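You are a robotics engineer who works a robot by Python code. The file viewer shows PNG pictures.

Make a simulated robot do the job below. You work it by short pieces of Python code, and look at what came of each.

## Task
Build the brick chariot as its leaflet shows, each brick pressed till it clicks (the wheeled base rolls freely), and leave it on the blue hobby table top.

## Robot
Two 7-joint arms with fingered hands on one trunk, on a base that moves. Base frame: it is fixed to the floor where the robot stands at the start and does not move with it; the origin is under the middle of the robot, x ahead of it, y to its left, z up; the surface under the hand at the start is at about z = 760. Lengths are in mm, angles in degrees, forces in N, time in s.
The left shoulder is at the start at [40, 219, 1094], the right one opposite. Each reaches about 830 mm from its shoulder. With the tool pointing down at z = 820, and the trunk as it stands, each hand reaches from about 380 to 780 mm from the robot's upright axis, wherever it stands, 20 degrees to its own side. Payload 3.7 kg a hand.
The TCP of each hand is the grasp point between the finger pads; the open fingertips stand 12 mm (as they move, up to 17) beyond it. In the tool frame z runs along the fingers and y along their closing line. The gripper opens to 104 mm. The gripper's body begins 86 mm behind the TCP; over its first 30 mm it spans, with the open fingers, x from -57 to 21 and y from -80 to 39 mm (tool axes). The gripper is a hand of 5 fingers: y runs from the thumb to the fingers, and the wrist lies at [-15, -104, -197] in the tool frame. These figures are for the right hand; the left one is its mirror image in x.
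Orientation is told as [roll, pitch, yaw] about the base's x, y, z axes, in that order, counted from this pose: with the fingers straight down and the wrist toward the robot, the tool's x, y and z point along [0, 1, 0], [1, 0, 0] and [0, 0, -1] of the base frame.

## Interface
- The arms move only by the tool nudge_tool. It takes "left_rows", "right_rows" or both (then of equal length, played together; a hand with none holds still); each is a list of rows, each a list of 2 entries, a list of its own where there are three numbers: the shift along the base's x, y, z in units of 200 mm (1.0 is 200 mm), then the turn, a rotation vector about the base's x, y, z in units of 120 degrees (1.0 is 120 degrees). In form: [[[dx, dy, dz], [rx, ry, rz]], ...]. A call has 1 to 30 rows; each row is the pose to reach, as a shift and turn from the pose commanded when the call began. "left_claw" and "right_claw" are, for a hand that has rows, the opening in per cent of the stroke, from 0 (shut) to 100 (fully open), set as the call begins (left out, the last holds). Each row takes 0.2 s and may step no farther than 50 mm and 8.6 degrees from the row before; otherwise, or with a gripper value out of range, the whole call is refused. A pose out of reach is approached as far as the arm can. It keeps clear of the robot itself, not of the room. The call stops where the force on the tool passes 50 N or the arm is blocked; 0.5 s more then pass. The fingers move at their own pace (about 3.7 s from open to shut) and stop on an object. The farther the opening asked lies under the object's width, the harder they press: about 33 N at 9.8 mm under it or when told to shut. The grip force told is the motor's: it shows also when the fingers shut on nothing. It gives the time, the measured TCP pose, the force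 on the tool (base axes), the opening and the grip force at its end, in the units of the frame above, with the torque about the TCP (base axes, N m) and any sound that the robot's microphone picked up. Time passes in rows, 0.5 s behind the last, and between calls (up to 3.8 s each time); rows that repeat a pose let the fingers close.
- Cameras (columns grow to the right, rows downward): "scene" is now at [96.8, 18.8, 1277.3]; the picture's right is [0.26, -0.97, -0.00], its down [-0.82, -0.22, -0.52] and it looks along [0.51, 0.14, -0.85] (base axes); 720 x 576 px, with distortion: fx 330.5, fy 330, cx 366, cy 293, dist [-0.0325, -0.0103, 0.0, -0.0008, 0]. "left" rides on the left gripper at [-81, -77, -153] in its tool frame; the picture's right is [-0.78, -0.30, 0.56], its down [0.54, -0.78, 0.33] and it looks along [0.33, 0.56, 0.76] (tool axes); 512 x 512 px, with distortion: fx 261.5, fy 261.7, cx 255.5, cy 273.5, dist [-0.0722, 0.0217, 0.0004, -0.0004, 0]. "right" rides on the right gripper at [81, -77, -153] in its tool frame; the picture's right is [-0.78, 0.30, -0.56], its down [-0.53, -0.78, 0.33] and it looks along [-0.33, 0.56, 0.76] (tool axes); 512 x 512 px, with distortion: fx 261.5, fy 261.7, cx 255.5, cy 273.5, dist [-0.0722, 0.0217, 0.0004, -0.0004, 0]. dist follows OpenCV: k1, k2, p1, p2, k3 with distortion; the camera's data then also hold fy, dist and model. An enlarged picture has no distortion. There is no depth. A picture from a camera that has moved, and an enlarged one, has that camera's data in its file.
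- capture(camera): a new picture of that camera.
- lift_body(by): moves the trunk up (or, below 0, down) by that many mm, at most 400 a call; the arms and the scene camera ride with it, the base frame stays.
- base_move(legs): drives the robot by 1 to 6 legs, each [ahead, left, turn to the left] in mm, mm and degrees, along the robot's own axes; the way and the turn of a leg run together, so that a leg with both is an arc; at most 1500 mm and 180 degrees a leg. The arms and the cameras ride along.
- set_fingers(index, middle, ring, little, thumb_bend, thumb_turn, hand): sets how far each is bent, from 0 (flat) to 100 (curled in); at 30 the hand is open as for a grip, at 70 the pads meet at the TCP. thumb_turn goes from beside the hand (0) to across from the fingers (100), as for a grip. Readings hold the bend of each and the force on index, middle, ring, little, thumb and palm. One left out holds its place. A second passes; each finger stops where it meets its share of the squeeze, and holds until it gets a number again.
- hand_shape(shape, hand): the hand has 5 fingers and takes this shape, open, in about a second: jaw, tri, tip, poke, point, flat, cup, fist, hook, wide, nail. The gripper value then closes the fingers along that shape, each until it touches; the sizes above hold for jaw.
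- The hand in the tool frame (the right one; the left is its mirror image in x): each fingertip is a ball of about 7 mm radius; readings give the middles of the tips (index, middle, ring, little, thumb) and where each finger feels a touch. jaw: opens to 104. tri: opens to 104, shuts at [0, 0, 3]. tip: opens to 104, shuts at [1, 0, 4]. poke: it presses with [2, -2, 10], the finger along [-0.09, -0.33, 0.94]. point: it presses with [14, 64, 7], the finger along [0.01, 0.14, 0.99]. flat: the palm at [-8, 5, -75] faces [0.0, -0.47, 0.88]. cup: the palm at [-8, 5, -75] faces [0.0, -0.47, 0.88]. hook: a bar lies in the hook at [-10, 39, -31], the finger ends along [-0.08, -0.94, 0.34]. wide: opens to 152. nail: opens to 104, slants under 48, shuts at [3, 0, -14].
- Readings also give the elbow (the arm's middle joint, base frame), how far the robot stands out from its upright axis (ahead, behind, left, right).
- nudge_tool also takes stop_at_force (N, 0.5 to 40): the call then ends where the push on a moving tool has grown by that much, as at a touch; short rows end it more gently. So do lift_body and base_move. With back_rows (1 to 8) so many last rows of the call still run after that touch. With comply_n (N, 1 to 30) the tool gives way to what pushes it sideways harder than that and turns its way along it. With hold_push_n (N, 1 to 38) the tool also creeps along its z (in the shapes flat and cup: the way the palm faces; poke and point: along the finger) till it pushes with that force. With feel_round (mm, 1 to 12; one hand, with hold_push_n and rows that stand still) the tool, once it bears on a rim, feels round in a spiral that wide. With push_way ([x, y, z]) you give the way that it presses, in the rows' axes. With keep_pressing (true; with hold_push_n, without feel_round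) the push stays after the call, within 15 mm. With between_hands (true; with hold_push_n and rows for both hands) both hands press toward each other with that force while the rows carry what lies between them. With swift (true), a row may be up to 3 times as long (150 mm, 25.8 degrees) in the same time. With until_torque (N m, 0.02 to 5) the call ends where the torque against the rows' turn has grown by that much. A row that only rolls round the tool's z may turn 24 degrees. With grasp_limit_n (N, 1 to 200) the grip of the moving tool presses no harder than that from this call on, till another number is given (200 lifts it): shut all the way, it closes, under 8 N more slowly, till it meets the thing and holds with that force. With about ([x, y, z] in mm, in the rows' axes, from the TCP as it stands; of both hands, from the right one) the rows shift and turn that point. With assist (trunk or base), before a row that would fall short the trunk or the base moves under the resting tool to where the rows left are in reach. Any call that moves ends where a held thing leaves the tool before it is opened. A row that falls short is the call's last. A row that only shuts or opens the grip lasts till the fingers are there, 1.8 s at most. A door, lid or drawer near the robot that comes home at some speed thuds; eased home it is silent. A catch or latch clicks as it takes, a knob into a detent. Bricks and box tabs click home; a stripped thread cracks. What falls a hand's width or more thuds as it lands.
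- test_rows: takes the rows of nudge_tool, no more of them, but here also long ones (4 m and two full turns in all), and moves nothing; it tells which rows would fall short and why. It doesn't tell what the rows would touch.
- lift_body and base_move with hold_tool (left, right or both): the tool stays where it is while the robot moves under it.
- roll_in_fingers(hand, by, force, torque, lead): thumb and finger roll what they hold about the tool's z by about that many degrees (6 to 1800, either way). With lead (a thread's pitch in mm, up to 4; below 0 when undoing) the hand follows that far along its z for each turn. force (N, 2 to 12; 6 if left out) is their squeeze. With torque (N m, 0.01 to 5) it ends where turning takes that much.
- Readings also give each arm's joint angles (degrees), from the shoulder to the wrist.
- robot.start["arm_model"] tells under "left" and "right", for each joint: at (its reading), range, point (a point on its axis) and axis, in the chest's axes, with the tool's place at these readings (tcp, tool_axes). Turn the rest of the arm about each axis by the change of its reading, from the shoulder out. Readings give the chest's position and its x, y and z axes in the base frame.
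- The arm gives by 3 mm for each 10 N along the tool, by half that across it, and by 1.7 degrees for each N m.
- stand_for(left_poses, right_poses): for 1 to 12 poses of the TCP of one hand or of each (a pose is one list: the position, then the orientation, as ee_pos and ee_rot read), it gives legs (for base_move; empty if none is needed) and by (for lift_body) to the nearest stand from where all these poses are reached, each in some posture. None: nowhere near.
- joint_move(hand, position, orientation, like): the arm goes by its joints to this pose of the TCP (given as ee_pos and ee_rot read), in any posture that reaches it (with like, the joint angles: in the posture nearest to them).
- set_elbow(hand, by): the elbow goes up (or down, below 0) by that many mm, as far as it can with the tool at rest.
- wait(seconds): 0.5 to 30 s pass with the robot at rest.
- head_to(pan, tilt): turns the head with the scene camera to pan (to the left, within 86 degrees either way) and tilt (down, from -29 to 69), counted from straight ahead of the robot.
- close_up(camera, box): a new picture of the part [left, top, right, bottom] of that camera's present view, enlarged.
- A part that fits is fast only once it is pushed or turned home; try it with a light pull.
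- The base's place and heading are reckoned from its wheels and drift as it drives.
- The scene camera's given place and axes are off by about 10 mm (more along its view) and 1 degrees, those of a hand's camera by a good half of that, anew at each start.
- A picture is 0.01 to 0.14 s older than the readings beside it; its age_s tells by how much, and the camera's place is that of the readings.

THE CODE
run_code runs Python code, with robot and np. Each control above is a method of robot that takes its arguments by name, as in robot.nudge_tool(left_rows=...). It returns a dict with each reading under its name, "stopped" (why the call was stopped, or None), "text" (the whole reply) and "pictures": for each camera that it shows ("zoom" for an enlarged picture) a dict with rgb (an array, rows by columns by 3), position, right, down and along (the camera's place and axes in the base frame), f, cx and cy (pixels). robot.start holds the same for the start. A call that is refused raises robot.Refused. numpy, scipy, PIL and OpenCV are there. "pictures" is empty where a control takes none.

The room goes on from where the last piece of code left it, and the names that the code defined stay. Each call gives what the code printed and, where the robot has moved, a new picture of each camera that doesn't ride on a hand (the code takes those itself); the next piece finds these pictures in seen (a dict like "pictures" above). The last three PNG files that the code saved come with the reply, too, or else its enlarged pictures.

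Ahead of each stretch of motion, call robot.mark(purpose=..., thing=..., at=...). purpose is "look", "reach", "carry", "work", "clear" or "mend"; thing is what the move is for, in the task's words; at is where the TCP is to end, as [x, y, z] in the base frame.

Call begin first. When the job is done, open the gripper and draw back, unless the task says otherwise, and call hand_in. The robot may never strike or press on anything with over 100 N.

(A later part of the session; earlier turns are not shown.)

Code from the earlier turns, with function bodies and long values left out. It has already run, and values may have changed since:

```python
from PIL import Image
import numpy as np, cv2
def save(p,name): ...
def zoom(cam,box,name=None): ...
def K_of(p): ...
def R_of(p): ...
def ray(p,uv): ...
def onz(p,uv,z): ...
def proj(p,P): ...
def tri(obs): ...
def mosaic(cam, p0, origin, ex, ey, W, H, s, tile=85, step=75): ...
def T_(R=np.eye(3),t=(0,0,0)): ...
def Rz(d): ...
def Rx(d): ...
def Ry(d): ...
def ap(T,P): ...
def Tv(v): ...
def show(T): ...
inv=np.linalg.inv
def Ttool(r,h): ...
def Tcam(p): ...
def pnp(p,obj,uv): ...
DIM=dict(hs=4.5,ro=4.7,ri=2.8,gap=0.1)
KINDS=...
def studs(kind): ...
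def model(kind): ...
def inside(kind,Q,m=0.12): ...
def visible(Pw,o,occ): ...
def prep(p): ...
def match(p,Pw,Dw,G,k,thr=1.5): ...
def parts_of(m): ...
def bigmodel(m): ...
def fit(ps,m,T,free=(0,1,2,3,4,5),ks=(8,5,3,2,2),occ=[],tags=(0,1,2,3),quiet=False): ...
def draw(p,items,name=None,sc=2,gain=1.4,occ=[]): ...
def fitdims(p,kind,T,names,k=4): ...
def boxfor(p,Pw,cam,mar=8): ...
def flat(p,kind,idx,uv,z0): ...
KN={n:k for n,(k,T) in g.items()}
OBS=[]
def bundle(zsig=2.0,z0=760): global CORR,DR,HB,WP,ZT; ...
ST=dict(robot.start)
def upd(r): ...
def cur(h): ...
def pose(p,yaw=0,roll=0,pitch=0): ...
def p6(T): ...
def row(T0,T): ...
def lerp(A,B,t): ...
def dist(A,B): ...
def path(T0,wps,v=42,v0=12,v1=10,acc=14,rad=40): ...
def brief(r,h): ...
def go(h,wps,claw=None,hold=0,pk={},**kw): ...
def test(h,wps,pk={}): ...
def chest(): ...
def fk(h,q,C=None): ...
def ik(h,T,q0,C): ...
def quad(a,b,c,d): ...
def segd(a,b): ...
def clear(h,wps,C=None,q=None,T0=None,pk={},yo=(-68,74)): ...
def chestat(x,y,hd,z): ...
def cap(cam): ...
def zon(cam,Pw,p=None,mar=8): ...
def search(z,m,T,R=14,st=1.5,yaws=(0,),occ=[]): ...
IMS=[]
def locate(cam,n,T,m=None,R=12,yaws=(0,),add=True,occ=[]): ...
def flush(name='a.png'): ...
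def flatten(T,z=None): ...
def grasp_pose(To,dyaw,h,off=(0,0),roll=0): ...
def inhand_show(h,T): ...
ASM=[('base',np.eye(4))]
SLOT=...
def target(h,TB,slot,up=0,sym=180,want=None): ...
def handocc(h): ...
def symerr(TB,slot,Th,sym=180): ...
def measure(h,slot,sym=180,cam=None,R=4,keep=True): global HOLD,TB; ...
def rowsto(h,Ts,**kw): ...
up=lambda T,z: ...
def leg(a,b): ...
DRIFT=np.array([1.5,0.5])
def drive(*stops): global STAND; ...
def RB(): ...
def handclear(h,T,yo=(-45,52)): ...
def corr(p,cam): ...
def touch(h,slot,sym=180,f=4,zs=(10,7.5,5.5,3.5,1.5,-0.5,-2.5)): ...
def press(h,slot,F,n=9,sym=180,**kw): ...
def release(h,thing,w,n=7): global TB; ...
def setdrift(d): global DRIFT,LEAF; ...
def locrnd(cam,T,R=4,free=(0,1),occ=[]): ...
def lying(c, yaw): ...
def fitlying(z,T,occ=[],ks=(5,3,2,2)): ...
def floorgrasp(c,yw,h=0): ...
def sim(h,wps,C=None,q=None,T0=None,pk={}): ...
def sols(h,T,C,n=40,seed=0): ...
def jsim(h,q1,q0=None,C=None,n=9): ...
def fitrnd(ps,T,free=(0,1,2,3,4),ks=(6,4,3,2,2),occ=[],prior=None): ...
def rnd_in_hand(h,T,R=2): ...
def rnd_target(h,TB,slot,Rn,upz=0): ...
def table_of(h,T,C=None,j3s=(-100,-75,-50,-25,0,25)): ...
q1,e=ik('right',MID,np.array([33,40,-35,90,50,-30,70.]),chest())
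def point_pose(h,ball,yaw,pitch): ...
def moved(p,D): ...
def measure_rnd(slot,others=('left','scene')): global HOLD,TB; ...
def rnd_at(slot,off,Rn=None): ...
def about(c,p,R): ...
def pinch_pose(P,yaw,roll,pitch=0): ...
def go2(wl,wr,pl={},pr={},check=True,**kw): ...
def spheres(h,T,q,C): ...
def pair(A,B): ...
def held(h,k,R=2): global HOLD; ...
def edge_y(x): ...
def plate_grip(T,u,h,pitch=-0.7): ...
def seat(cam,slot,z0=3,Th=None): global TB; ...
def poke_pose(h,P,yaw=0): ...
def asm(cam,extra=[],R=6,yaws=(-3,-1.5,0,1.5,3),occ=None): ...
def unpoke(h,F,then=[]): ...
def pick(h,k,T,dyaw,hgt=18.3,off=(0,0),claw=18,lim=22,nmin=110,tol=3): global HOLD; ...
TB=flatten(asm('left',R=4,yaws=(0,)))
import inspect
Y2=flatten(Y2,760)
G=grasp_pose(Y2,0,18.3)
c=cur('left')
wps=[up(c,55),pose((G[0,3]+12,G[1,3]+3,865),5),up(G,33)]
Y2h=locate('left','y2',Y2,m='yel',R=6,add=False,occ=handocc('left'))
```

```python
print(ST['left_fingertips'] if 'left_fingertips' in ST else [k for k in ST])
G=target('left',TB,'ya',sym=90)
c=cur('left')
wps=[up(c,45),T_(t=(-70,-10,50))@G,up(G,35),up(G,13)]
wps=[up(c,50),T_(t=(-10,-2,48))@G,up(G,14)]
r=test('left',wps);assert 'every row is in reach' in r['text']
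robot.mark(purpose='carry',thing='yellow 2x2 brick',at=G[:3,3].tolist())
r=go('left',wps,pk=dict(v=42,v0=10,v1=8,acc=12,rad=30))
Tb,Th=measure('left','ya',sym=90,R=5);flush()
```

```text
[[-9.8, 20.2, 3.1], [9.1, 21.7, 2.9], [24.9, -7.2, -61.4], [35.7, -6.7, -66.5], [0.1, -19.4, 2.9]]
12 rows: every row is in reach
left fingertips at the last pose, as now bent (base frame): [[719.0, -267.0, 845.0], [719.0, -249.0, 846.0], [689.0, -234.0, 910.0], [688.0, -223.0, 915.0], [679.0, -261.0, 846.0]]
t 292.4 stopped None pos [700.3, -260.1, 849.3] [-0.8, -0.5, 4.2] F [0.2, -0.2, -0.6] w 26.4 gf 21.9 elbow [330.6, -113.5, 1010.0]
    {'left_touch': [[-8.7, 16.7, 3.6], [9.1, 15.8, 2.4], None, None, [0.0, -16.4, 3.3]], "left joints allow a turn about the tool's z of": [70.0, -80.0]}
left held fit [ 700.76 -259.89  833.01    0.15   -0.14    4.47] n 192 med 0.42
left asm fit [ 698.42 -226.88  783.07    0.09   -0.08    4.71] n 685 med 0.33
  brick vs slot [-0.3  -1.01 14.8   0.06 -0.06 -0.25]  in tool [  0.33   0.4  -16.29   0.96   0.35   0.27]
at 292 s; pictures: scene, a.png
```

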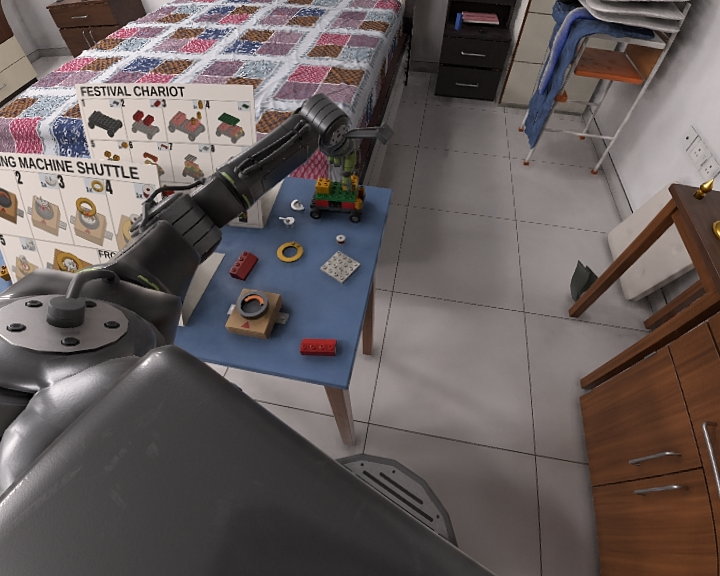

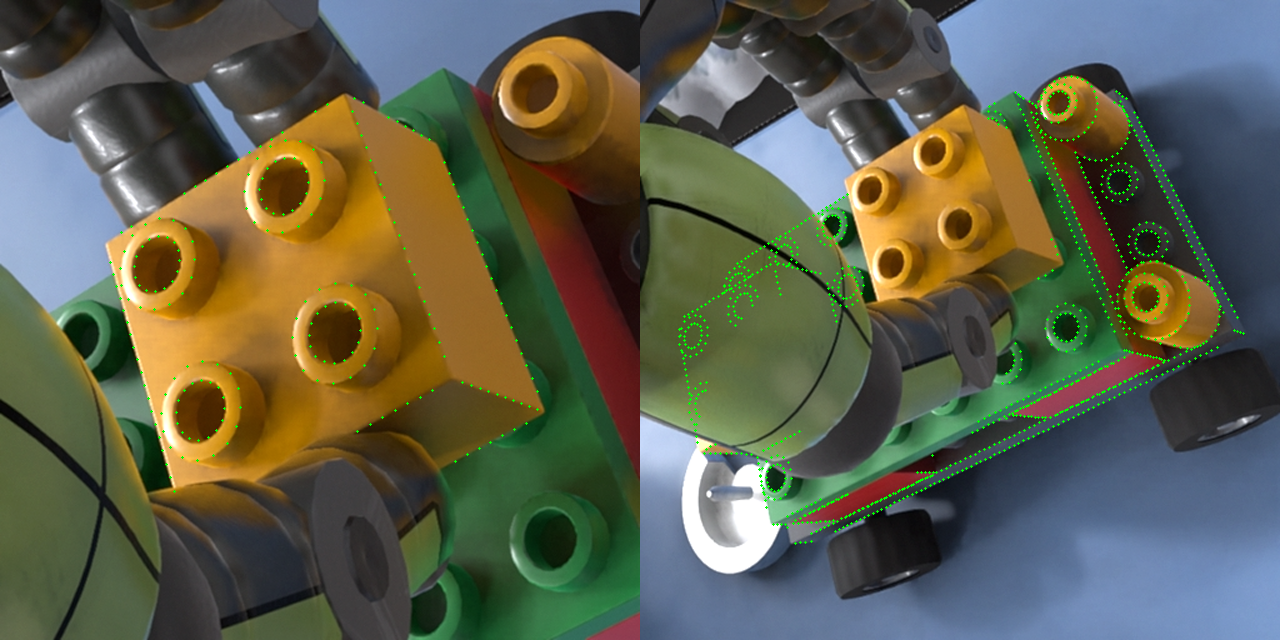

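```python
e=touch('left','ya',sym=90,zs=(10.5,8,6,4,2,0,-2));print(e);flush()
```

```text
t 294.5 stopped stopped in row 7 (left hand): the force on the tool changed by as much as was asked; the commanded pose now lies on the row's line, as far along as the tool got pos [698.5, -259.6, 836.2] [-0.7, -0.5, 4.7] F [0.4, 0.0, 1.5] w 26.1 gf 21.6 elbow [328.8, -115.5, 1007.7]
    {'left_touch': [[-7.9, 15.6, 3.8], [9.1, 15.9, 3.2], None, None, [-0.1, -15.8, 2.4]], "left joints allow a turn about the tool's z of": [70.0, -80.0], 'stopped in row 7 (left hand)': "the force on the tool changed by as much as was asked; the commanded pose now lies on the row's line, as far along as the tool got"}
left held fit [ 698.99 -259.28  819.85    0.2    -0.32    4.67] n 193 med 0.38
left asm fit [ 696.35 -227.24  781.66    0.16   -0.08    4.6 ] n 599 med 0.31
  brick vs slot [ 0.11 -0.05  3.08  0.04 -0.24  0.08]  in tool [  0.37   0.48 -16.35   0.9    0.18  -0.02]
[ 0.11 -0.05  3.08  0.04 -0.24  0.08]
at 294 s; pictures: scene, a.png
```

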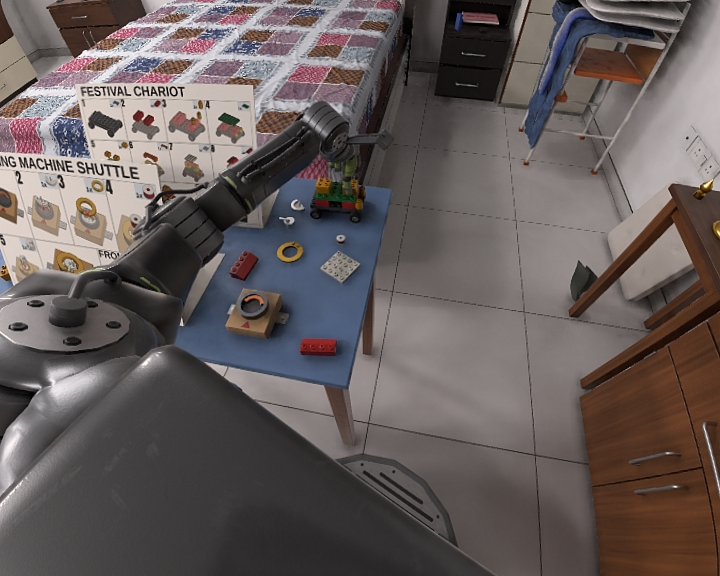

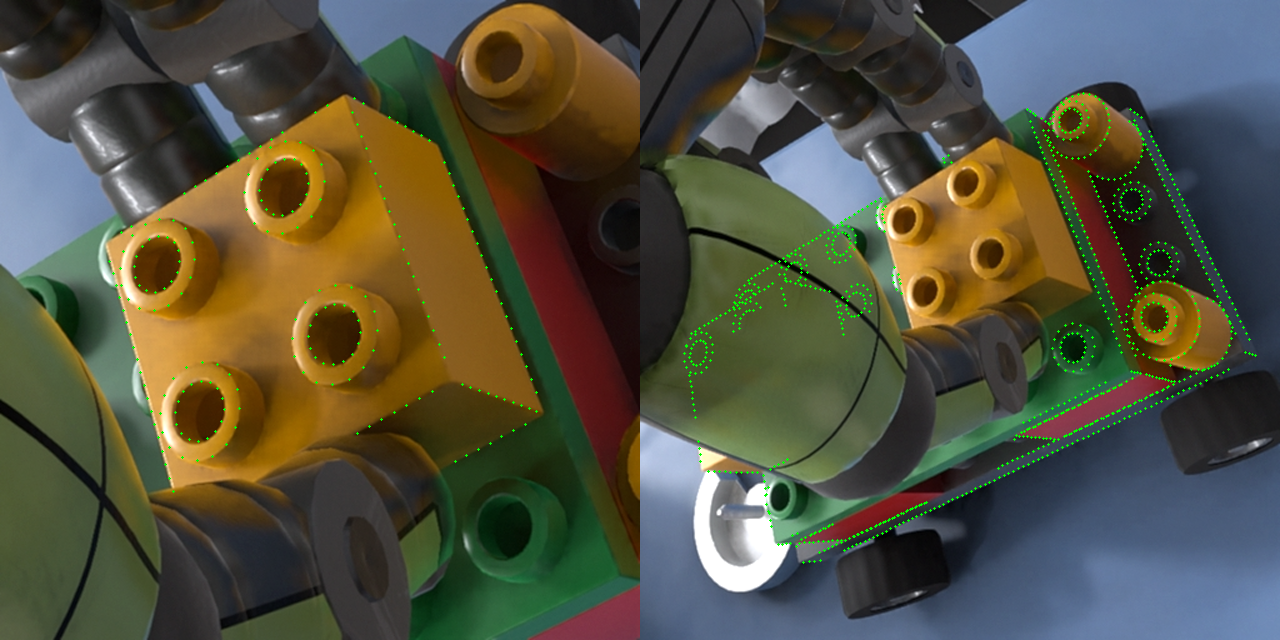

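```python
robot.mark(purpose='work',thing='yellow 2x2 brick',at=target('left',TB,'ya',sym=90)[:3,3].tolist())
r,e=press('left','ya',19,n=8,sym=90);print(e,r.get('heard'));flush()
```

```text
t 296.4 stopped None pos [699.3, -260.0, 833.2] [-1.3, -0.8, 4.6] F [-3.6, 0.4, 19.5] w 26.4 gf 22.3 elbow [329.7, -118.5, 1002.6]
    {'left_mean force': [-3.01, -0.29, 14.27], 'left_touch': [[-8.1, 16.3, 4.2], [9.2, 15.9, 2.8], None, None, [-0.8, -18.9, 5.3]], 'right_mean force': [-0.05, 0.04, 0.0], "left joints allow a turn about the tool's z of": [70.0, -80.0]}
[10.1, 9.6, 0.0, 0.1, 33.3, 0.1]
left held fit [ 699.27 -259.86  817.56   -0.01   -0.2     4.68] n 198 med 0.37
left asm fit [ 696.77 -227.93  781.85   -0.05   -0.14    4.58] n 582 med 0.32
  brick vs slot [ 0.03 -0.06  0.48  0.05 -0.06  0.11]  in tool [ -0.24   0.5  -15.63   1.3    0.6    0.1 ]
[ 0.03 -0.06  0.48  0.05 -0.06  0.11] None
at 296 s; pictures: scene, a.png
```

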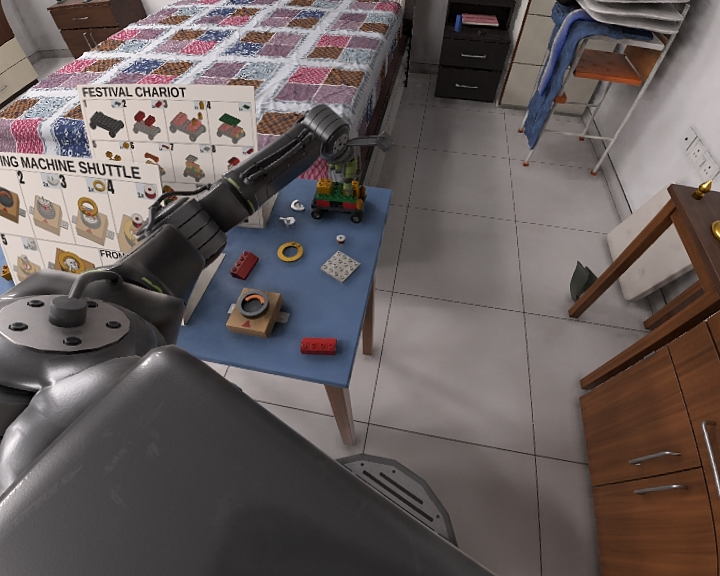

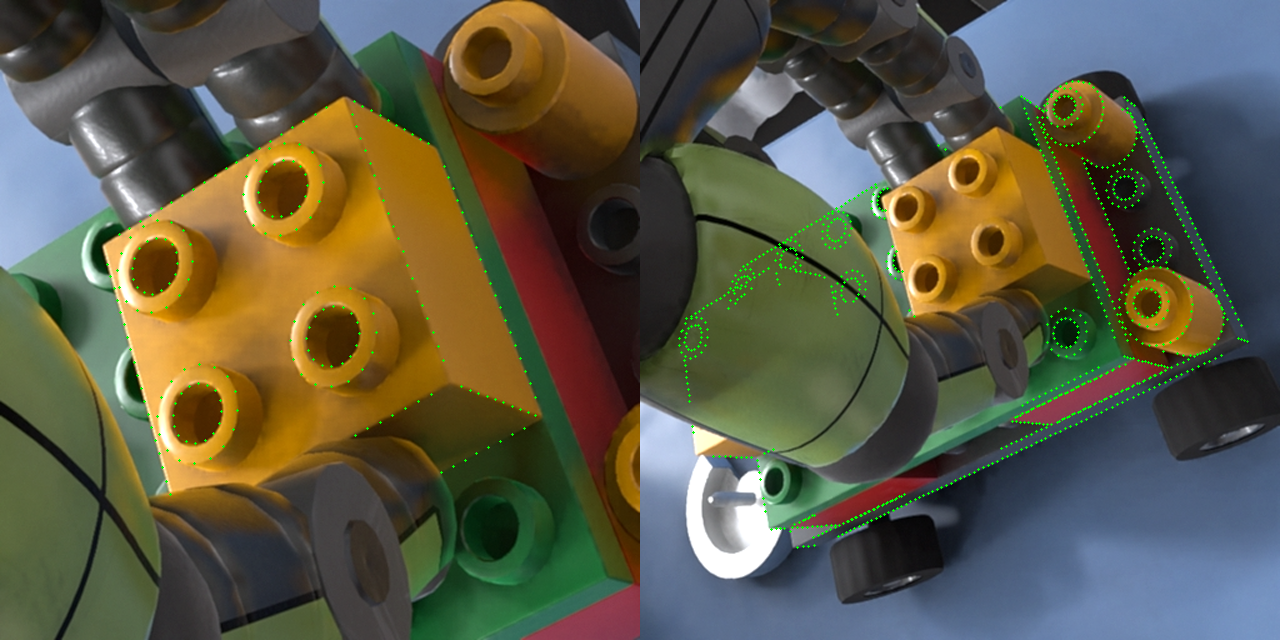

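```python
r,e=press('left','ya',28,n=6,sym=90);print(e,r.get('heard'));flush()
```

```text
t 297.8 stopped None pos [698.6, -261.3, 833.6] [-1.4, -0.8, 4.6] F [-5.3, -0.1, 26.8] w 26.5 gf 21.9 elbow [331.2, -121.8, 1005.6]
    {'left_mean force': [-4.16, -0.22, 25.66], 'left_touch': [[-9.0, 15.9, 3.7], [9.3, 16.0, 3.2], None, None, [-2.1, -19.7, 7.3]], 'right_mean force': [0.02, -0.03, 0.22], "left joints allow a turn about the tool's z of": [70.0, -70.0]}
[9.8, 9.4, 0.0, 0.0, 41.0, 0.0]
left held fit [ 698.54 -261.21  818.05   -0.02   -0.2     4.69] n 195 med 0.40
left asm fit [ 695.91 -229.19  782.54    0.07   -0.06    4.68] n 583 med 0.34
  brick vs slot [ 0.04 -0.08  0.35 -0.08 -0.14  0.01]  in tool [ -0.27   0.48 -15.54   1.38   0.6    0.1 ]
[ 0.04 -0.08  0.35 -0.08 -0.14  0.01] None
at 298 s; pictures: scene, a.png
```

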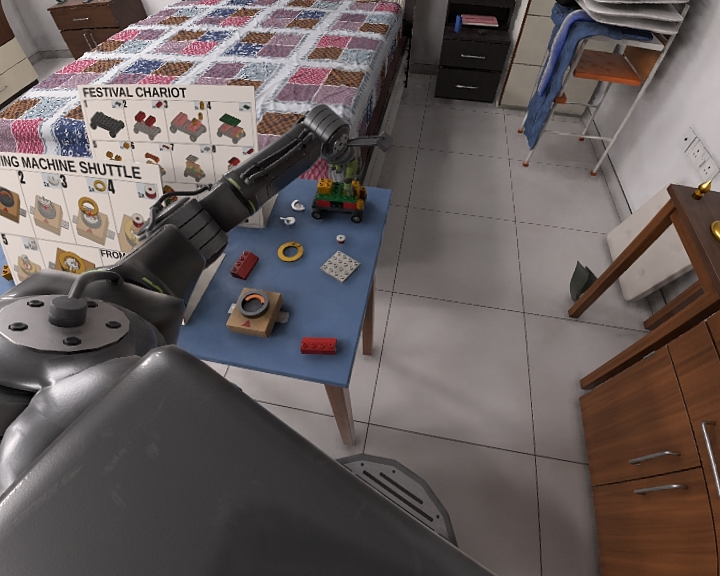

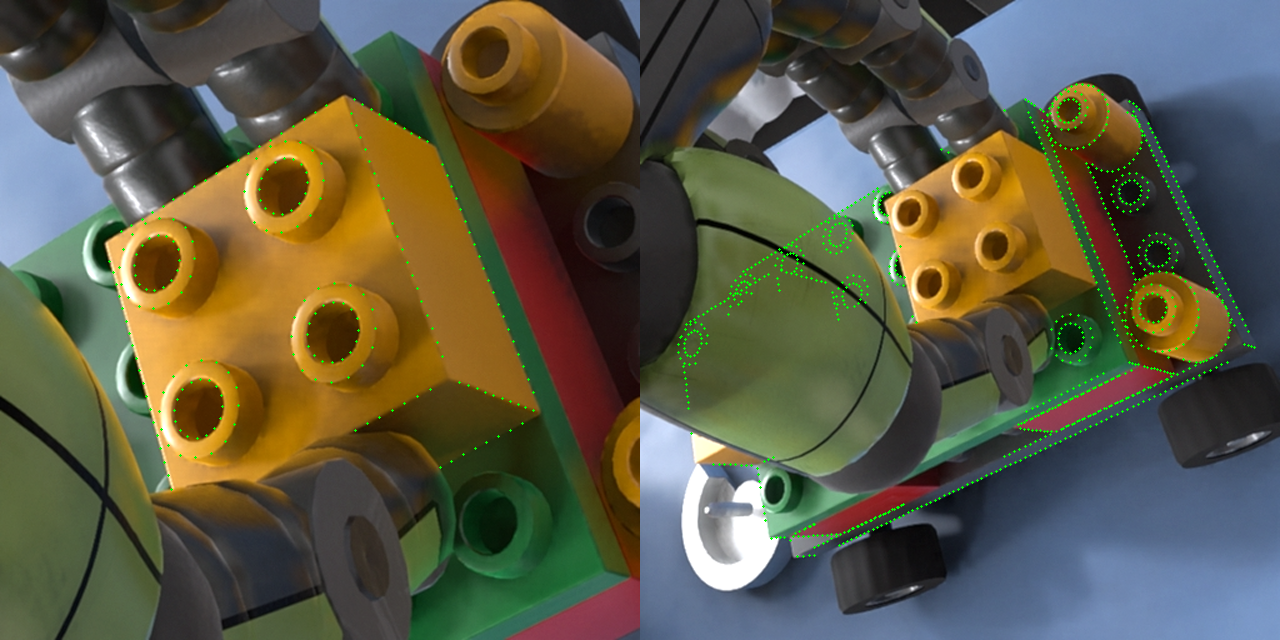

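```python
c=cur('left')
robot.mark(purpose='mend',thing='yellow 2x2 brick',at=(c[:3,3]+[0,0,5]).tolist())
r=rowsto('left',[c]*7,hold_push_n=1)
assert ST['left_force'][2]<7
r=go('left',[],claw=38,hold=1)
Th,e=seat('left','ya',z0=0.4)
G=grasp_pose(Th,0,20.3);print(p6(G),p6(cur('left')))
flush()
```

```text
t 299.4 stopped None pos [698.9, -259.8, 833.7] [-0.7, -0.5, 4.7] F [0.2, 0.5, 1.5] w 26.5 gf 22.3 elbow [329.2, -118.4, 1005.0]
    {'left_mean force': [-1.23, 0.03, 7.24], 'left_touch': [[-8.1, 15.8, 4.0], [8.6, 16.5, 3.3], None, None, [-0.7, -16.4, 1.6]], 'right_mean force': [-0.03, 0.15, 0.02], "left joints allow a turn about the tool's z of": [70.0, -80.0]}
t 300.4 stopped None pos [698.7, -259.7, 833.3] [-0.7, -0.5, 4.7] F [0.3, 0.0, 0.5] w 37.4 gf 0.0 elbow [329.1, -117.4, 1006.6]
    {'left_mean force': [0.41, -0.16, 0.68], 'right_mean force': [-0.15, 0.11, 0.09], "left joints allow a turn about the tool's z of": [70.0, -80.0]}
left asm fit [ 696.24 -227.44  782.12    0.13   -0.01    4.55] n 553 med 0.35
left piece fit [ 698.73 -259.53  817.67    0.1     0.13    4.65] n 212 med 0.30
  piece vs slot [-0.06 -0.11  0.43 -0.03  0.14  0.1 ]
[698.7290766795603, -259.53379516606975, 837.9747894879947, 0.0, 0.0, 4.647949803447623] [698.7, -259.7, 833.3, -0.7000000000000002, -0.49999999999999434, 4.699999999999999]
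at 300 s; pictures: scene, a.png
```

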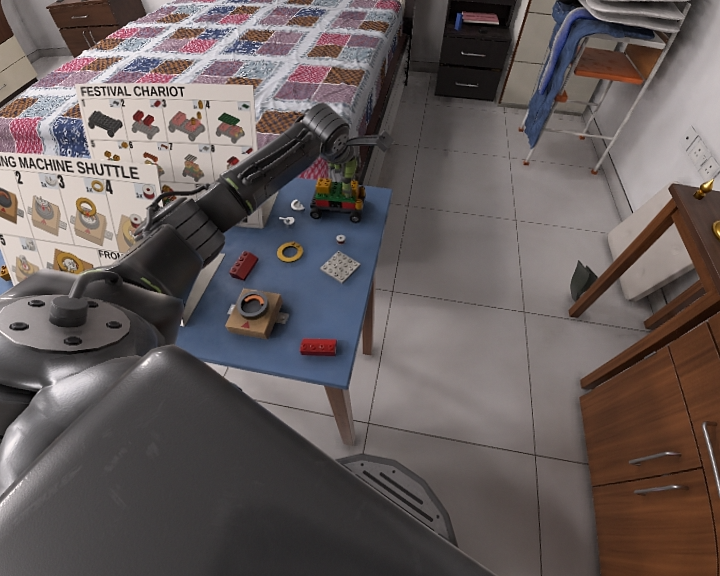

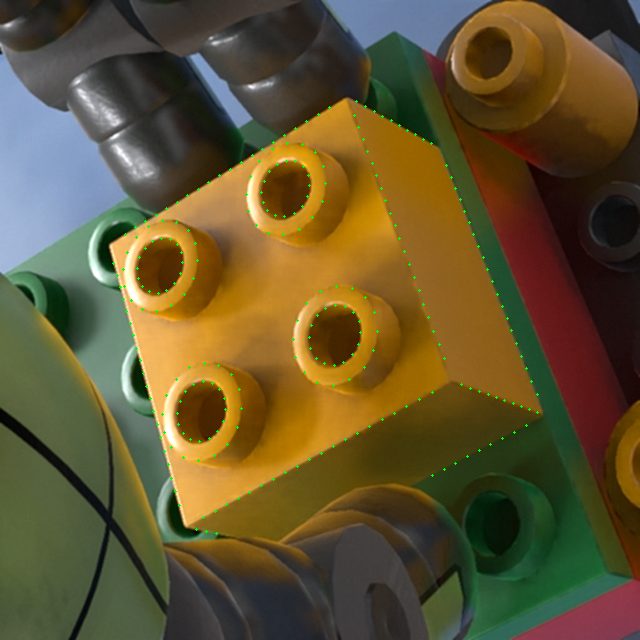

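```python
G=grasp_pose(Th,0,19.6)
r=rowsto('left',[G,G]);print(cur('left')[2,3]-Th[2,3])
r=go('left',[],claw=18,hold=3,grasp_limit_n=22)
HOLD=inv(cur('left'))@Th;e=held('left','yel',R=3)
if -20.5<e[2]<-17.3:
    robot.mark(purpose='work',thing='yellow 2x2 brick',at=G[:3,3].tolist())
    r,e=press('left','ya',20,n=7,sym=90);print(e,r.get('heard'))
flush()
```

```text
t 301.3 stopped None pos [698.9, -258.6, 836.8] [0.0, 0.1, 4.7] F [-0.4, 0.4, -0.5] w 39.0 gf 0.1 elbow [332.8, -121.0, 1009.8]
    {"left joints allow a turn about the tool's z of": [70.0, -80.0]}
19.125210512005197
t 302.8 stopped None pos [699.8, -258.5, 837.9] [0.0, 0.1, 4.8] F [-0.2, 0.0, 1.0] w 24.0 gf 21.3 elbow [328.8, -118.2, 1006.9]
    {'left_mean force': [-0.04, 0.0, 0.01], 'left_touch': [[-8.8, 15.3, 3.8], [7.9, 15.9, 4.4], None, None, [-0.1, -15.3, 3.3]], 'right_mean force': [-0.09, -0.34, -0.05], "left joints allow a turn about the tool's z of": [70.0, -80.0]}
left held fit [ 699.73 -258.51  818.24   -0.04    0.13    4.7 ] n 184 med 0.41
   in tool [ -0.04  -0.01 -19.66  -0.04   0.03  -0.1 ] [10.5, 10.9, 0.0, 0.1, 21.7, 0.0]
t 304.4 stopped None pos [700.7, -260.2, 835.5] [-0.3, -0.7, 4.7] F [-3.9, -0.5, 20.6] w 24.9 gf 22.0 elbow [330.3, -122.4, 1004.9]
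    {'left_mean force': [-2.48, -0.21, 14.14], 'left_touch': [[-7.4, 15.3, 4.7], [8.8, 14.5, 3.4], None, None, [0.3, -17.4, 3.0]], 'right_mean force': [-0.2, 0.03, -0.02], "left joints allow a turn about the tool's z of": [70.0, -80.0], 'heard': 'click'}
[10.8, 11.1, 0.1, 0.0, 25.6, 0.1]
left held fit [ 699.93 -259.88  817.43    0.25   -0.21    4.73] n 185 med 0.37
left asm fit [ 697.35 -227.79  782.24    0.14    0.01    4.67] n 596 med 0.34
  brick vs slot [-0.05 -0.12  0.07  0.11 -0.22  0.05]  in tool [ -0.96   0.47 -18.05   0.55   0.49   0.03]
[-0.05 -0.12  0.07  0.11 -0.22  0.05] click
at 304 s; pictures: scene, a.png
```

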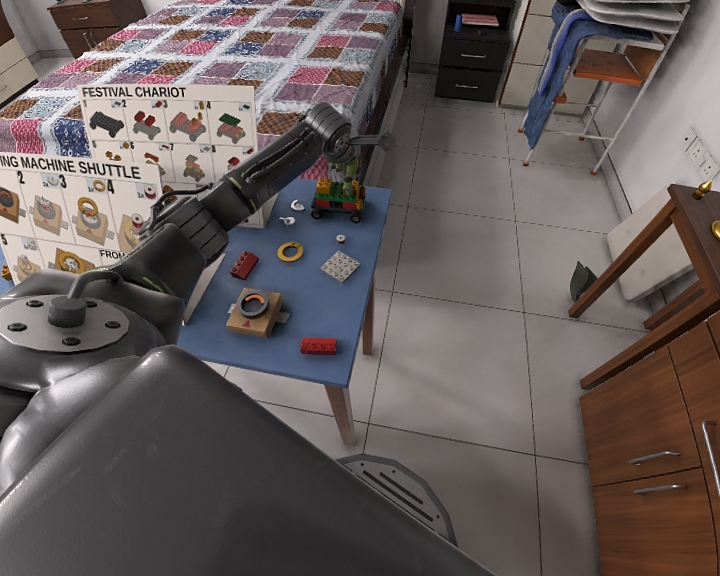

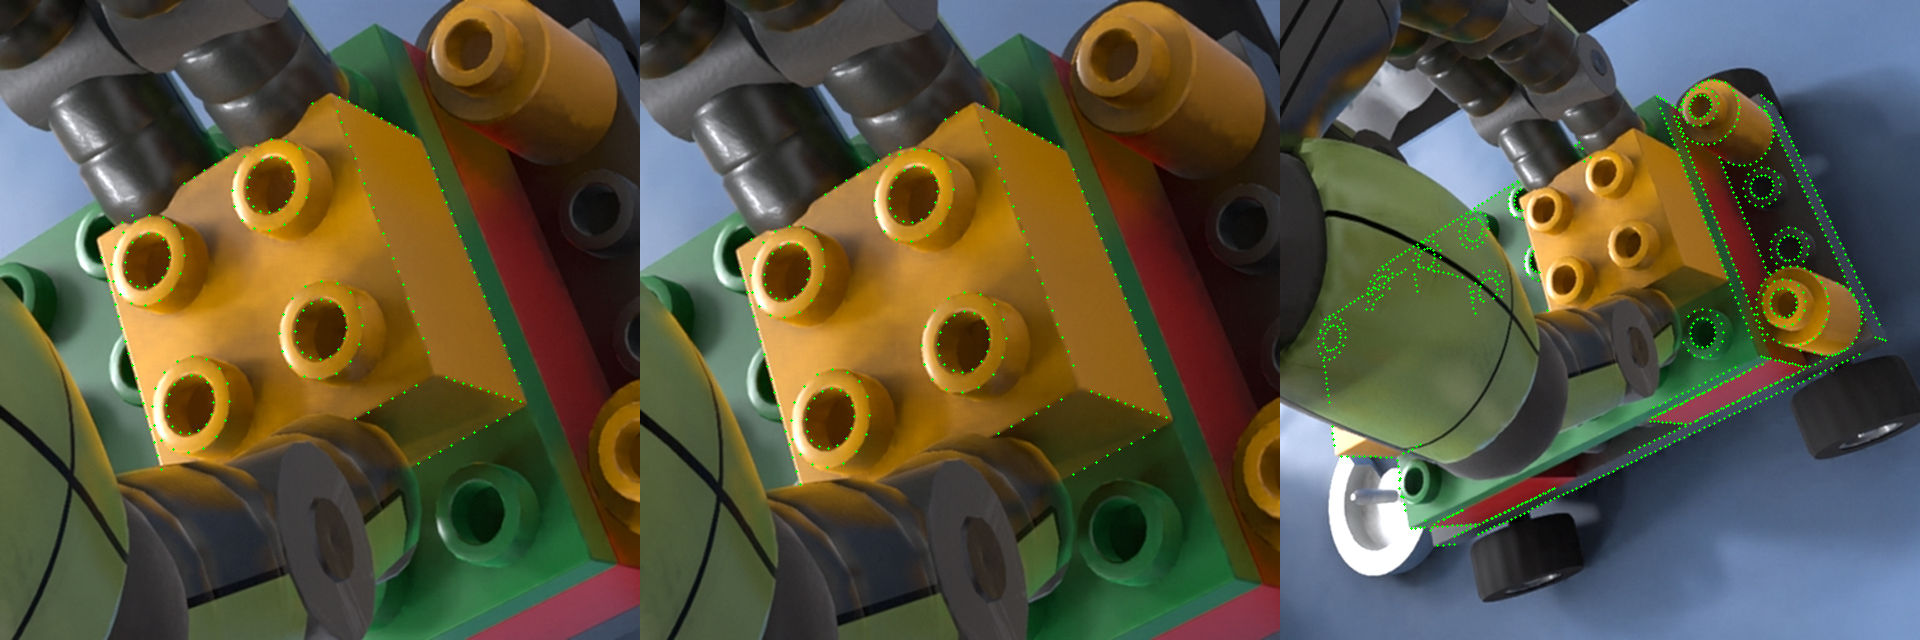

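```python
ASM.append(SLOT['ya'])
release('left','yellow 2x2 brick',44)
IMS.clear()
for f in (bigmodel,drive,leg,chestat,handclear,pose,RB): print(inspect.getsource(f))
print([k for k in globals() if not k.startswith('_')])
```

```text
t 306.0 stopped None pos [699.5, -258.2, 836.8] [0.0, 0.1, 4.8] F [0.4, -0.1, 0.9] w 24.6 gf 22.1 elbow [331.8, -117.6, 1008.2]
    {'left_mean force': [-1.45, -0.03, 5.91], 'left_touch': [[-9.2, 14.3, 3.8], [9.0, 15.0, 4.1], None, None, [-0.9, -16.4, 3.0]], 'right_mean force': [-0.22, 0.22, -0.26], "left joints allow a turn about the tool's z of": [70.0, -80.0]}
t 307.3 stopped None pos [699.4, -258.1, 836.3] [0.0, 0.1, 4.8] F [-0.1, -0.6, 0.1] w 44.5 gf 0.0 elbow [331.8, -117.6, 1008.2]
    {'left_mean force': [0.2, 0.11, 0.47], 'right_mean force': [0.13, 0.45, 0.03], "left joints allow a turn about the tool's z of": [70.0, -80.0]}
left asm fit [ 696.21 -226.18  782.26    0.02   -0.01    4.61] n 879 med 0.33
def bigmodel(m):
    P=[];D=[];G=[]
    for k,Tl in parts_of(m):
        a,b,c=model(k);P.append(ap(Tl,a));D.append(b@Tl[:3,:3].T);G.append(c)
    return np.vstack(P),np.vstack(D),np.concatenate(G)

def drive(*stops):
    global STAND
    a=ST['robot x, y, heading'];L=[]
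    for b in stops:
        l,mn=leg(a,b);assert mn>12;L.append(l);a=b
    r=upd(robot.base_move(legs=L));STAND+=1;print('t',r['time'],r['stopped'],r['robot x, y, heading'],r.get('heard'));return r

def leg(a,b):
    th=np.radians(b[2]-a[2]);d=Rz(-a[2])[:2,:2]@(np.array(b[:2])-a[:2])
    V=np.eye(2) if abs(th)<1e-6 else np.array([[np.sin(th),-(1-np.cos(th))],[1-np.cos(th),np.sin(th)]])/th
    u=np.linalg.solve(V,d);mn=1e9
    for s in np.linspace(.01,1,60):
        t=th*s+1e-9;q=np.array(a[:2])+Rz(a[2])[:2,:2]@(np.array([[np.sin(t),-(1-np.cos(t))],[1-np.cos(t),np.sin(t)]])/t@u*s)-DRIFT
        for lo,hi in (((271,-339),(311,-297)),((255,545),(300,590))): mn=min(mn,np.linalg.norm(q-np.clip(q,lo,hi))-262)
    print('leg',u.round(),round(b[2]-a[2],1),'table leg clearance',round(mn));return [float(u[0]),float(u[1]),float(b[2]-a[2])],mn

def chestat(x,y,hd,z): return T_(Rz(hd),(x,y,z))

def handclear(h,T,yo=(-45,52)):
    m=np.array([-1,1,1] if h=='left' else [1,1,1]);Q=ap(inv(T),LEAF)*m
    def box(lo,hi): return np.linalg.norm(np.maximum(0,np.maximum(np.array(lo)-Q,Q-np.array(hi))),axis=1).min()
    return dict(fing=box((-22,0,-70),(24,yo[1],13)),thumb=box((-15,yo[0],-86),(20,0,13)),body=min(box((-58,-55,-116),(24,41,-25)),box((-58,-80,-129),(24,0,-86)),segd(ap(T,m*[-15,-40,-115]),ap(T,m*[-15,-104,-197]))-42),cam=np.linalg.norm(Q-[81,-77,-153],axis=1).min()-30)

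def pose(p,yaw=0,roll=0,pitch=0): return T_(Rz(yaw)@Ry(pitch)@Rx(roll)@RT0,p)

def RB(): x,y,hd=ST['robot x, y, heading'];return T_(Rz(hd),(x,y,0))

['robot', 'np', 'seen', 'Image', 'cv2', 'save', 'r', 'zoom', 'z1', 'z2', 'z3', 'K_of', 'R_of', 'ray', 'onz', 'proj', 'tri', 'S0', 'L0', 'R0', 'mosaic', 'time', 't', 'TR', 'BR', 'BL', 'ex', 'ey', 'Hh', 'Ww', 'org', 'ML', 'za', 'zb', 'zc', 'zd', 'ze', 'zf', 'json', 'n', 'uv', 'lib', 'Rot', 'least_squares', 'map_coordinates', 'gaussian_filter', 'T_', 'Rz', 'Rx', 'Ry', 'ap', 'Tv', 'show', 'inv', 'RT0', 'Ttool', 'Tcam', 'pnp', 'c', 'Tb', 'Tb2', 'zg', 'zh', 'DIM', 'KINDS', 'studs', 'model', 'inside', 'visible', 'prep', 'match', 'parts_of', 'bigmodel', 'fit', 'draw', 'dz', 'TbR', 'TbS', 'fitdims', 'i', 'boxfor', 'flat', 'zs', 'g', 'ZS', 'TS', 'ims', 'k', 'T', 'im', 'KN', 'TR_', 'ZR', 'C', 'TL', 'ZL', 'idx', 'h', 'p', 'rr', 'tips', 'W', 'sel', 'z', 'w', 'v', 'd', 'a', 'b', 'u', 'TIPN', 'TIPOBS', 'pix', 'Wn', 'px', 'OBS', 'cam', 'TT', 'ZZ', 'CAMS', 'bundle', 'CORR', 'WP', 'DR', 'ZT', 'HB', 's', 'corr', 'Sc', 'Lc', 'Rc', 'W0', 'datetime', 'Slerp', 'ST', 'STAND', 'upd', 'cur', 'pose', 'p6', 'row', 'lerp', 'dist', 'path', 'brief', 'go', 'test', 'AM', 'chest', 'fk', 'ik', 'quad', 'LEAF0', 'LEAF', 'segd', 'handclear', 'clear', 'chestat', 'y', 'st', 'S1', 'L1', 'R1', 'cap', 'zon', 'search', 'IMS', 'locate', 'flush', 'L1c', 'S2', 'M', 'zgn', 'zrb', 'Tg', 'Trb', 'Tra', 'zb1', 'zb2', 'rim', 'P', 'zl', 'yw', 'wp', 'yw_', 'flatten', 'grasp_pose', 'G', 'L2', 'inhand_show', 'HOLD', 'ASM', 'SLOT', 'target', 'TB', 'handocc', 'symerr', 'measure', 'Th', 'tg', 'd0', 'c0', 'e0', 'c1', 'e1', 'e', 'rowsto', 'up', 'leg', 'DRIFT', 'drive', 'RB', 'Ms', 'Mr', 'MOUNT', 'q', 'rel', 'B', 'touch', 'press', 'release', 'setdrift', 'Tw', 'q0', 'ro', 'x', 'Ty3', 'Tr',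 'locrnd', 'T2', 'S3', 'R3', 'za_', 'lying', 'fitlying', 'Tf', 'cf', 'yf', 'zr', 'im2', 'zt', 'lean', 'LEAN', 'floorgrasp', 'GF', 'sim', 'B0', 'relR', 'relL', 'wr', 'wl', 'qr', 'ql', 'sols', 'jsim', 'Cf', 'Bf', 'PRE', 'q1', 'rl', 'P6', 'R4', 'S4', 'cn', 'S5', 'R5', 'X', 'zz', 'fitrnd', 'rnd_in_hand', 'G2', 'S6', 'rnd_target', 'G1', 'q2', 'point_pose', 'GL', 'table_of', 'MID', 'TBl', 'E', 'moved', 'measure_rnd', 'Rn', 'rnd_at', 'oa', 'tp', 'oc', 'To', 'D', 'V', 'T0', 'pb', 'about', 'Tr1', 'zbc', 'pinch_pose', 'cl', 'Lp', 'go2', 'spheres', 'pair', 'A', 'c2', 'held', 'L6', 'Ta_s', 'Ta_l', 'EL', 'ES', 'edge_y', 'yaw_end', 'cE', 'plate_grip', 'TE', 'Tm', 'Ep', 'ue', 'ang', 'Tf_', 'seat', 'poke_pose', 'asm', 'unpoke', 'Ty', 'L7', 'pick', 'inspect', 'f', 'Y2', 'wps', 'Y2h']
at 307 s; pictures: scene, 870_zoom.png
```

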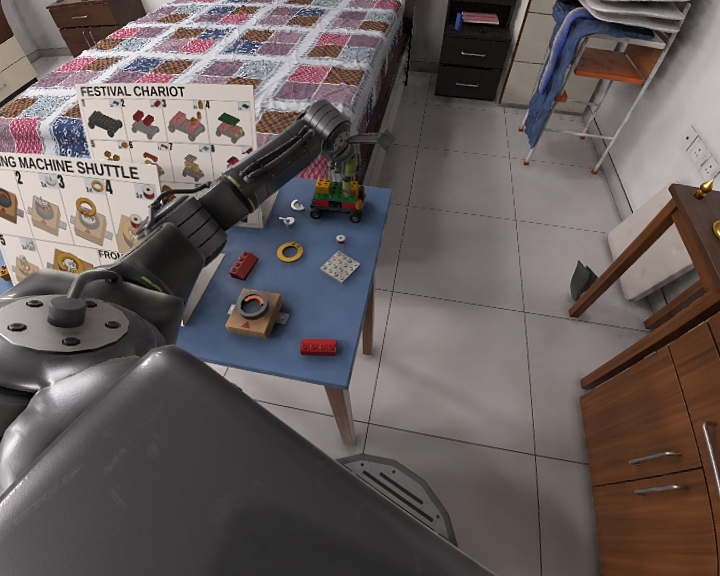

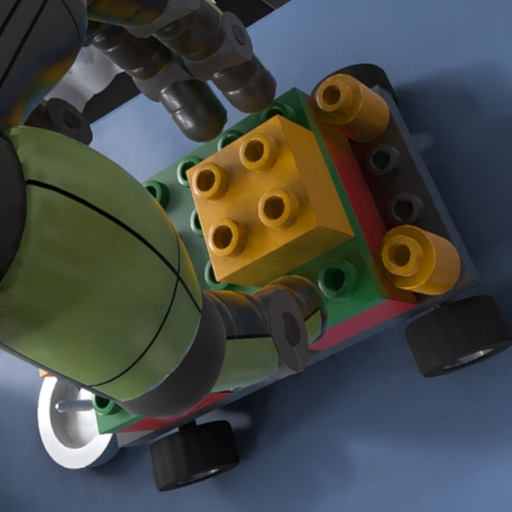

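```python
print(KINDS,DIM)
print([(o[0],o[1],o[2]) for o in OBS])
ims=[]
for o in OBS:
    if o[2]=='arch':
        im=o[3]['rgb'] if isinstance(o[3],dict) else o[3]
        ims.append(cv2.resize(np.array(im),(int(640*im.shape[1]/im.shape[0]),640)))
if ims: Image.fromarray(np.hstack(ims)).save('arch.png')
q=np.array(ST['left_joint angles'],float)
c=cur('left');Cp=RB()@pose((545,400,1088),35)
wps=[up(c,70),pose((690,-260,1040),10),Cp]
test('left',wps);q1=clear('left',wps)
GA=grasp_pose(T_(t=(*DRIFT,0))@WP['arch'],0,19)
for st in [(-20,260,-13),(-20,260,0),(-20,300,0),(-20,330,0),(-20,330,-13),(-25,380,0),(-25,380,-13),(-25,420,-5),(-20,300,10)]:
    for cz in (1160,1220):
        print(st,cz,end=' ')
        B=T_(Rz(st[2]),(st[0],st[1],0))
        clear('left',[up(GA,120),GA],C=chestat(*st,cz),q=q1,T0=B@pose((545,400,1088),35),yo=(-45,52))
```

```text
{'base': (4, 8, 9.6), 'red': (4, 2, 19.2), 'green': (4, 6, 6.4), 'yel': (2, 2, 19.2), 'arch': (2, 6, 19.2), 'white': (4, 4, 6.4), 'slope': (4, 2, 19.2), 'rnd': (1, 1, 19.2)} {'hs': 4.2, 'ro': 4.6, 'ri': 2.8, 'gap': 0.25, 'lip': 6.8}
[('scene', 0, 'y1'), ('scene', 0, 'white'), ('scene', 0, 'sl1'), ('scene', 0, 'y2'), ('scene', 0, 'sl2'), ('scene', 0, 'y3'), ('scene', 0, 'base'), ('right', 0, 'base'), ('right', 0, 'y1'), ('right', 0, 'white'), ('right', 0, 'sl1'), ('right', 0, 'y2'), ('right', 0, 'sl2'), ('left', 0, 'redA'), ('left', 0, 'arch'), ('left', 0, 'y1'), ('left', 1, 'green'), ('left', 1, 'redB'), ('left', 1, 'redA'), ('right', 1, 'base'), ('right', 1, 'y2'), ('right', 1, 'sl2'), ('scene', 1, 'y3'), ('scene', 1, 'white'), ('scene', 1, 'sl2'), ('left', 1, 'redA'), ('left', 1, 'arch'), ('left', 1, 'green'), ('left', 1, 'redA2'), ('left', 1, 'redA2'), ('scene', 2, 'base'), ('scene', 2, 'white'), ('left', 3, 'redB'), ('left',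 3, 'redB'), ('left', 5, 'y3')]
Traceback (most recent call last):
  File "code126", line 8, in <module>
    if ims: Image.fromarray(np.hstack(ims)).save('arch.png')
            ~~~~~~~~~~~~~~~~~~~~~~~~~~~~~~~~~~~~^^^^^^^^^^^^
OSError: cannot write mode F as PNG
at 307 s; pictures: none, as the robot has not moved
```

```python
ims=[]
for nm in ('ZL','ZZ','ZT'):
    d=globals()[nm];print(nm,type(d),list(d.keys()) if isinstance(d,dict) else '')
    if isinstance(d,dict):
        for k in d:
            if 'arch' in str(k): ims.append(cv2.resize(np.array(d[k]['rgb']).astype(np.uint8),(640,640)))
if ims: Image.fromarray(np.hstack(ims)).save('arch.png')
c=cur('left');Cp=RB()@pose((545,400,1088),35)
wps=[up(c,70),pose((690,-260,1040),10),Cp]
test('left',wps);q1=clear('left',wps)
GA=grasp_pose(T_(t=(*DRIFT,0))@WP['arch'],0,19)
for st in [(-20,260,-13),(-20,260,0),(-20,300,0),(-20,330,0),(-20,330,-13),(-25,380,0),(-25,380,-13),(-25,420,-5),(-20,300,10)]:
    for cz in (1160,1220):
        print(st,cz,end=' ')
        B=T_(Rz(st[2]),(st[0],st[1],0))
        clear('left',[up(GA,120),GA],C=chestat(*st,cz),q=q1,T0=B@pose((545,400,1088),35),yo=(-45,52))
print(show(chest()))
```

```text
ZL <class 'dict'> ['redA', 'arch', 'y1']
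ZZ <class 'dict'> ['redA', 'arch', 'y1']
ZT <class 'numpy.float64'> 
10 rows: every row is in reach
left fingertips at the last pose, as now bent (base frame): [[654.0, -269.0, 1084.0], [651.0, -252.0, 1084.0], [611.0, -244.0, 1144.0], [608.0, -233.0, 1151.0], [595.0, -274.0, 1085.0]]
{'fing': 172, 'thumb': 184, 'body': 141, 'cam': 270, 'upper': 74, 'fore': 90, 'ik': 0} q [  69.   48.  -32.   92.   38. -111.   47.] elbow [ 367. -116. 1094.] wrist [ 519. -278. 1285.]
(-20, 260, -13) 1160 {'fing': 147, 'thumb': 119, 'body': 31, 'cam': 39, 'upper': 179, 'fore': 17, 'ik': 0} q [ 37.  40. -40.  85.  15. -91.  85.] elbow [268. 620. 969.] wrist [507. 449. 976.]
(-20, 260, -13) 1220 {'fing': 147, 'thumb': 119, 'body': 31, 'cam': 39, 'upper': 183, 'fore': 15, 'ik': 0} q [ 34.  37. -42.  76.  11. -83.  87.] elbow [ 261.  605. 1011.] wrist [507. 449. 976.]
(-20, 260, 0) 1160 {'fing': 147, 'thumb': 119, 'body': 31, 'cam': 39, 'upper': 165, 'fore': 15, 'ik': 0} q [ 48.  23. -50.  70.  11. -87.  80.] elbow [249. 589. 973.] wrist [507. 449. 976.]
(-20, 260, 0) 1220 {'fing': 147, 'thumb': 119, 'body': 31, 'cam': 39, 'upper': 170, 'fore': 12, 'ik': 0} q [ 45.  20. -50.  60.   8. -78.  82.] elbow [ 243.  572. 1016.] wrist [507. 449. 976.]
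(-20, 300, 0) 1160 {'fing': 147, 'thumb': 119, 'body': 31, 'cam': 39, 'upper': 173, 'fore': 16, 'ik': 0} q [ 50.  19. -52.  68.  10. -89.  83.] elbow [259. 606. 972.] wrist [507. 449. 976.]
(-20, 300, 0) 1220 {'fing': 147, 'thumb': 119, 'body': 31, 'cam': 39, 'upper': 177, 'fore': 14, 'ik': 0} q [ 47.  15. -52.  59.   7. -80.  85.] elbow [ 251.  588. 1016.] wrist [507. 449. 976.]
(-20, 330, 0) 1160 {'fing': 147, 'thumb': 119, 'body': 31, 'cam': 39, 'upper': 178, 'fore': 17, 'ik': 0} q [ 51.  15. -53.  66.   9. -90.  85.] elbow [266. 616. 973.] wrist [507. 449. 976.]
(-20, 330, 0) 1220 {'fing': 147, 'thumb': 119, 'body': 31, 'cam': 39, 'upper': 181, 'fore': 15, 'ik': 0} q [ 48.  12. -54.  57.   6. -81.  87.] elbow [ 257.  598. 1018.] wrist [507. 449. 976.]
(-20, 330, -13) 1160 {'fing': 147, 'thumb': 119, 'body': 31, 'cam': 39, 'upper': 191, 'fore': 20, 'ik': 0} q [ 41.  32. -45.  82.  11. -96.  89.] elbow [289. 645. 961.] wrist [507. 449. 976.]
(-20, 330, -13) 1220 {'fing': 147, 'thumb': 119, 'body': 31, 'cam': 39, 'upper': 193, 'fore': 18, 'ik': 0} q [ 38.  29. -46.  74.   8. -88.  91.] elbow [ 278.  631. 1004.] wrist [507. 449. 976.]
(-25, 380, 0) 1160 {'fing': 147, 'thumb': 119, 'body': 31, 'cam': 39, 'upper': 185, 'fore': 18, 'ik': 0} q [ 53.   8. -56.  60.   8. -91.  87.] elbow [273. 626. 980.] wrist [507. 449. 976.]
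(-25, 380, 0) 1220 {'fing': 147, 'thumb': 119, 'body': 31, 'cam': 39, 'upper': 187, 'fore': 16, 'ik': 0} q [ 50.   4. -56.  49.   5. -81.  89.] elbow [ 264.  606. 1027.] wrist [507. 449. 976.]
(-25, 380, -13) 1160 {'fing': 147, 'thumb': 119, 'body': 31, 'cam': 39, 'upper': 198, 'fore': 20, 'ik': 0} q [ 45.  25. -48.  77.  10. -98.  91.] elbow [299. 655. 961.] wrist [507. 449. 976.]
(-25, 380, -13) 1220 {'fing': 147, 'thumb': 119, 'body': 31, 'cam': 39, 'upper': 199, 'fore': 19, 'ik': 0} q [ 41.  22. -49.  69.   6. -89.  94.] elbow [ 287.  642. 1004.] wrist [507. 449. 976.]
(-25, 420, -5) 1160 {'fing': 147, 'thumb': 119, 'body': 31, 'cam': 39, 'upper': 196, 'fore': 19, 'ik': 0} q [ 52.   9. -55.  62.   8. -94.  91.] elbow [290. 647. 976.] wrist [507. 449. 976.]
(-25, 420, -5) 1220 {'fing': 147, 'thumb': 119, 'body': 31, 'cam': 39, 'upper': 196, 'fore': 18, 'ik': 0} q [ 49.   6. -55.  52.   4. -85.  93.] elbow [ 279.  629. 1022.] wrist [507. 449. 976.]
(-20, 300, 10) 1160 {'fing': 147, 'thumb': 119, 'body': 31, 'cam': 39, 'upper': 165, 'fore': 13, 'ik': 0} q [ 56.   4. -57.  53.   9. -82.  80.] elbow [243. 576. 992.] wrist [507. 449. 976.]
(-20, 300, 10) 1220 {'fing': 147, 'thumb': 119, 'body': 31, 'cam': 39, 'upper': 169, 'fore': 9, 'ik': 0} q [ 53.  -0. -57.  40.   6. -71.  82.] elbow [ 239.  551. 1041.] wrist [507. 449. 976.]
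[ -25.1  -447.   1155.9    -0.02    0.13  -20.57]
at 307 s; pictures: scene, arch.png
```

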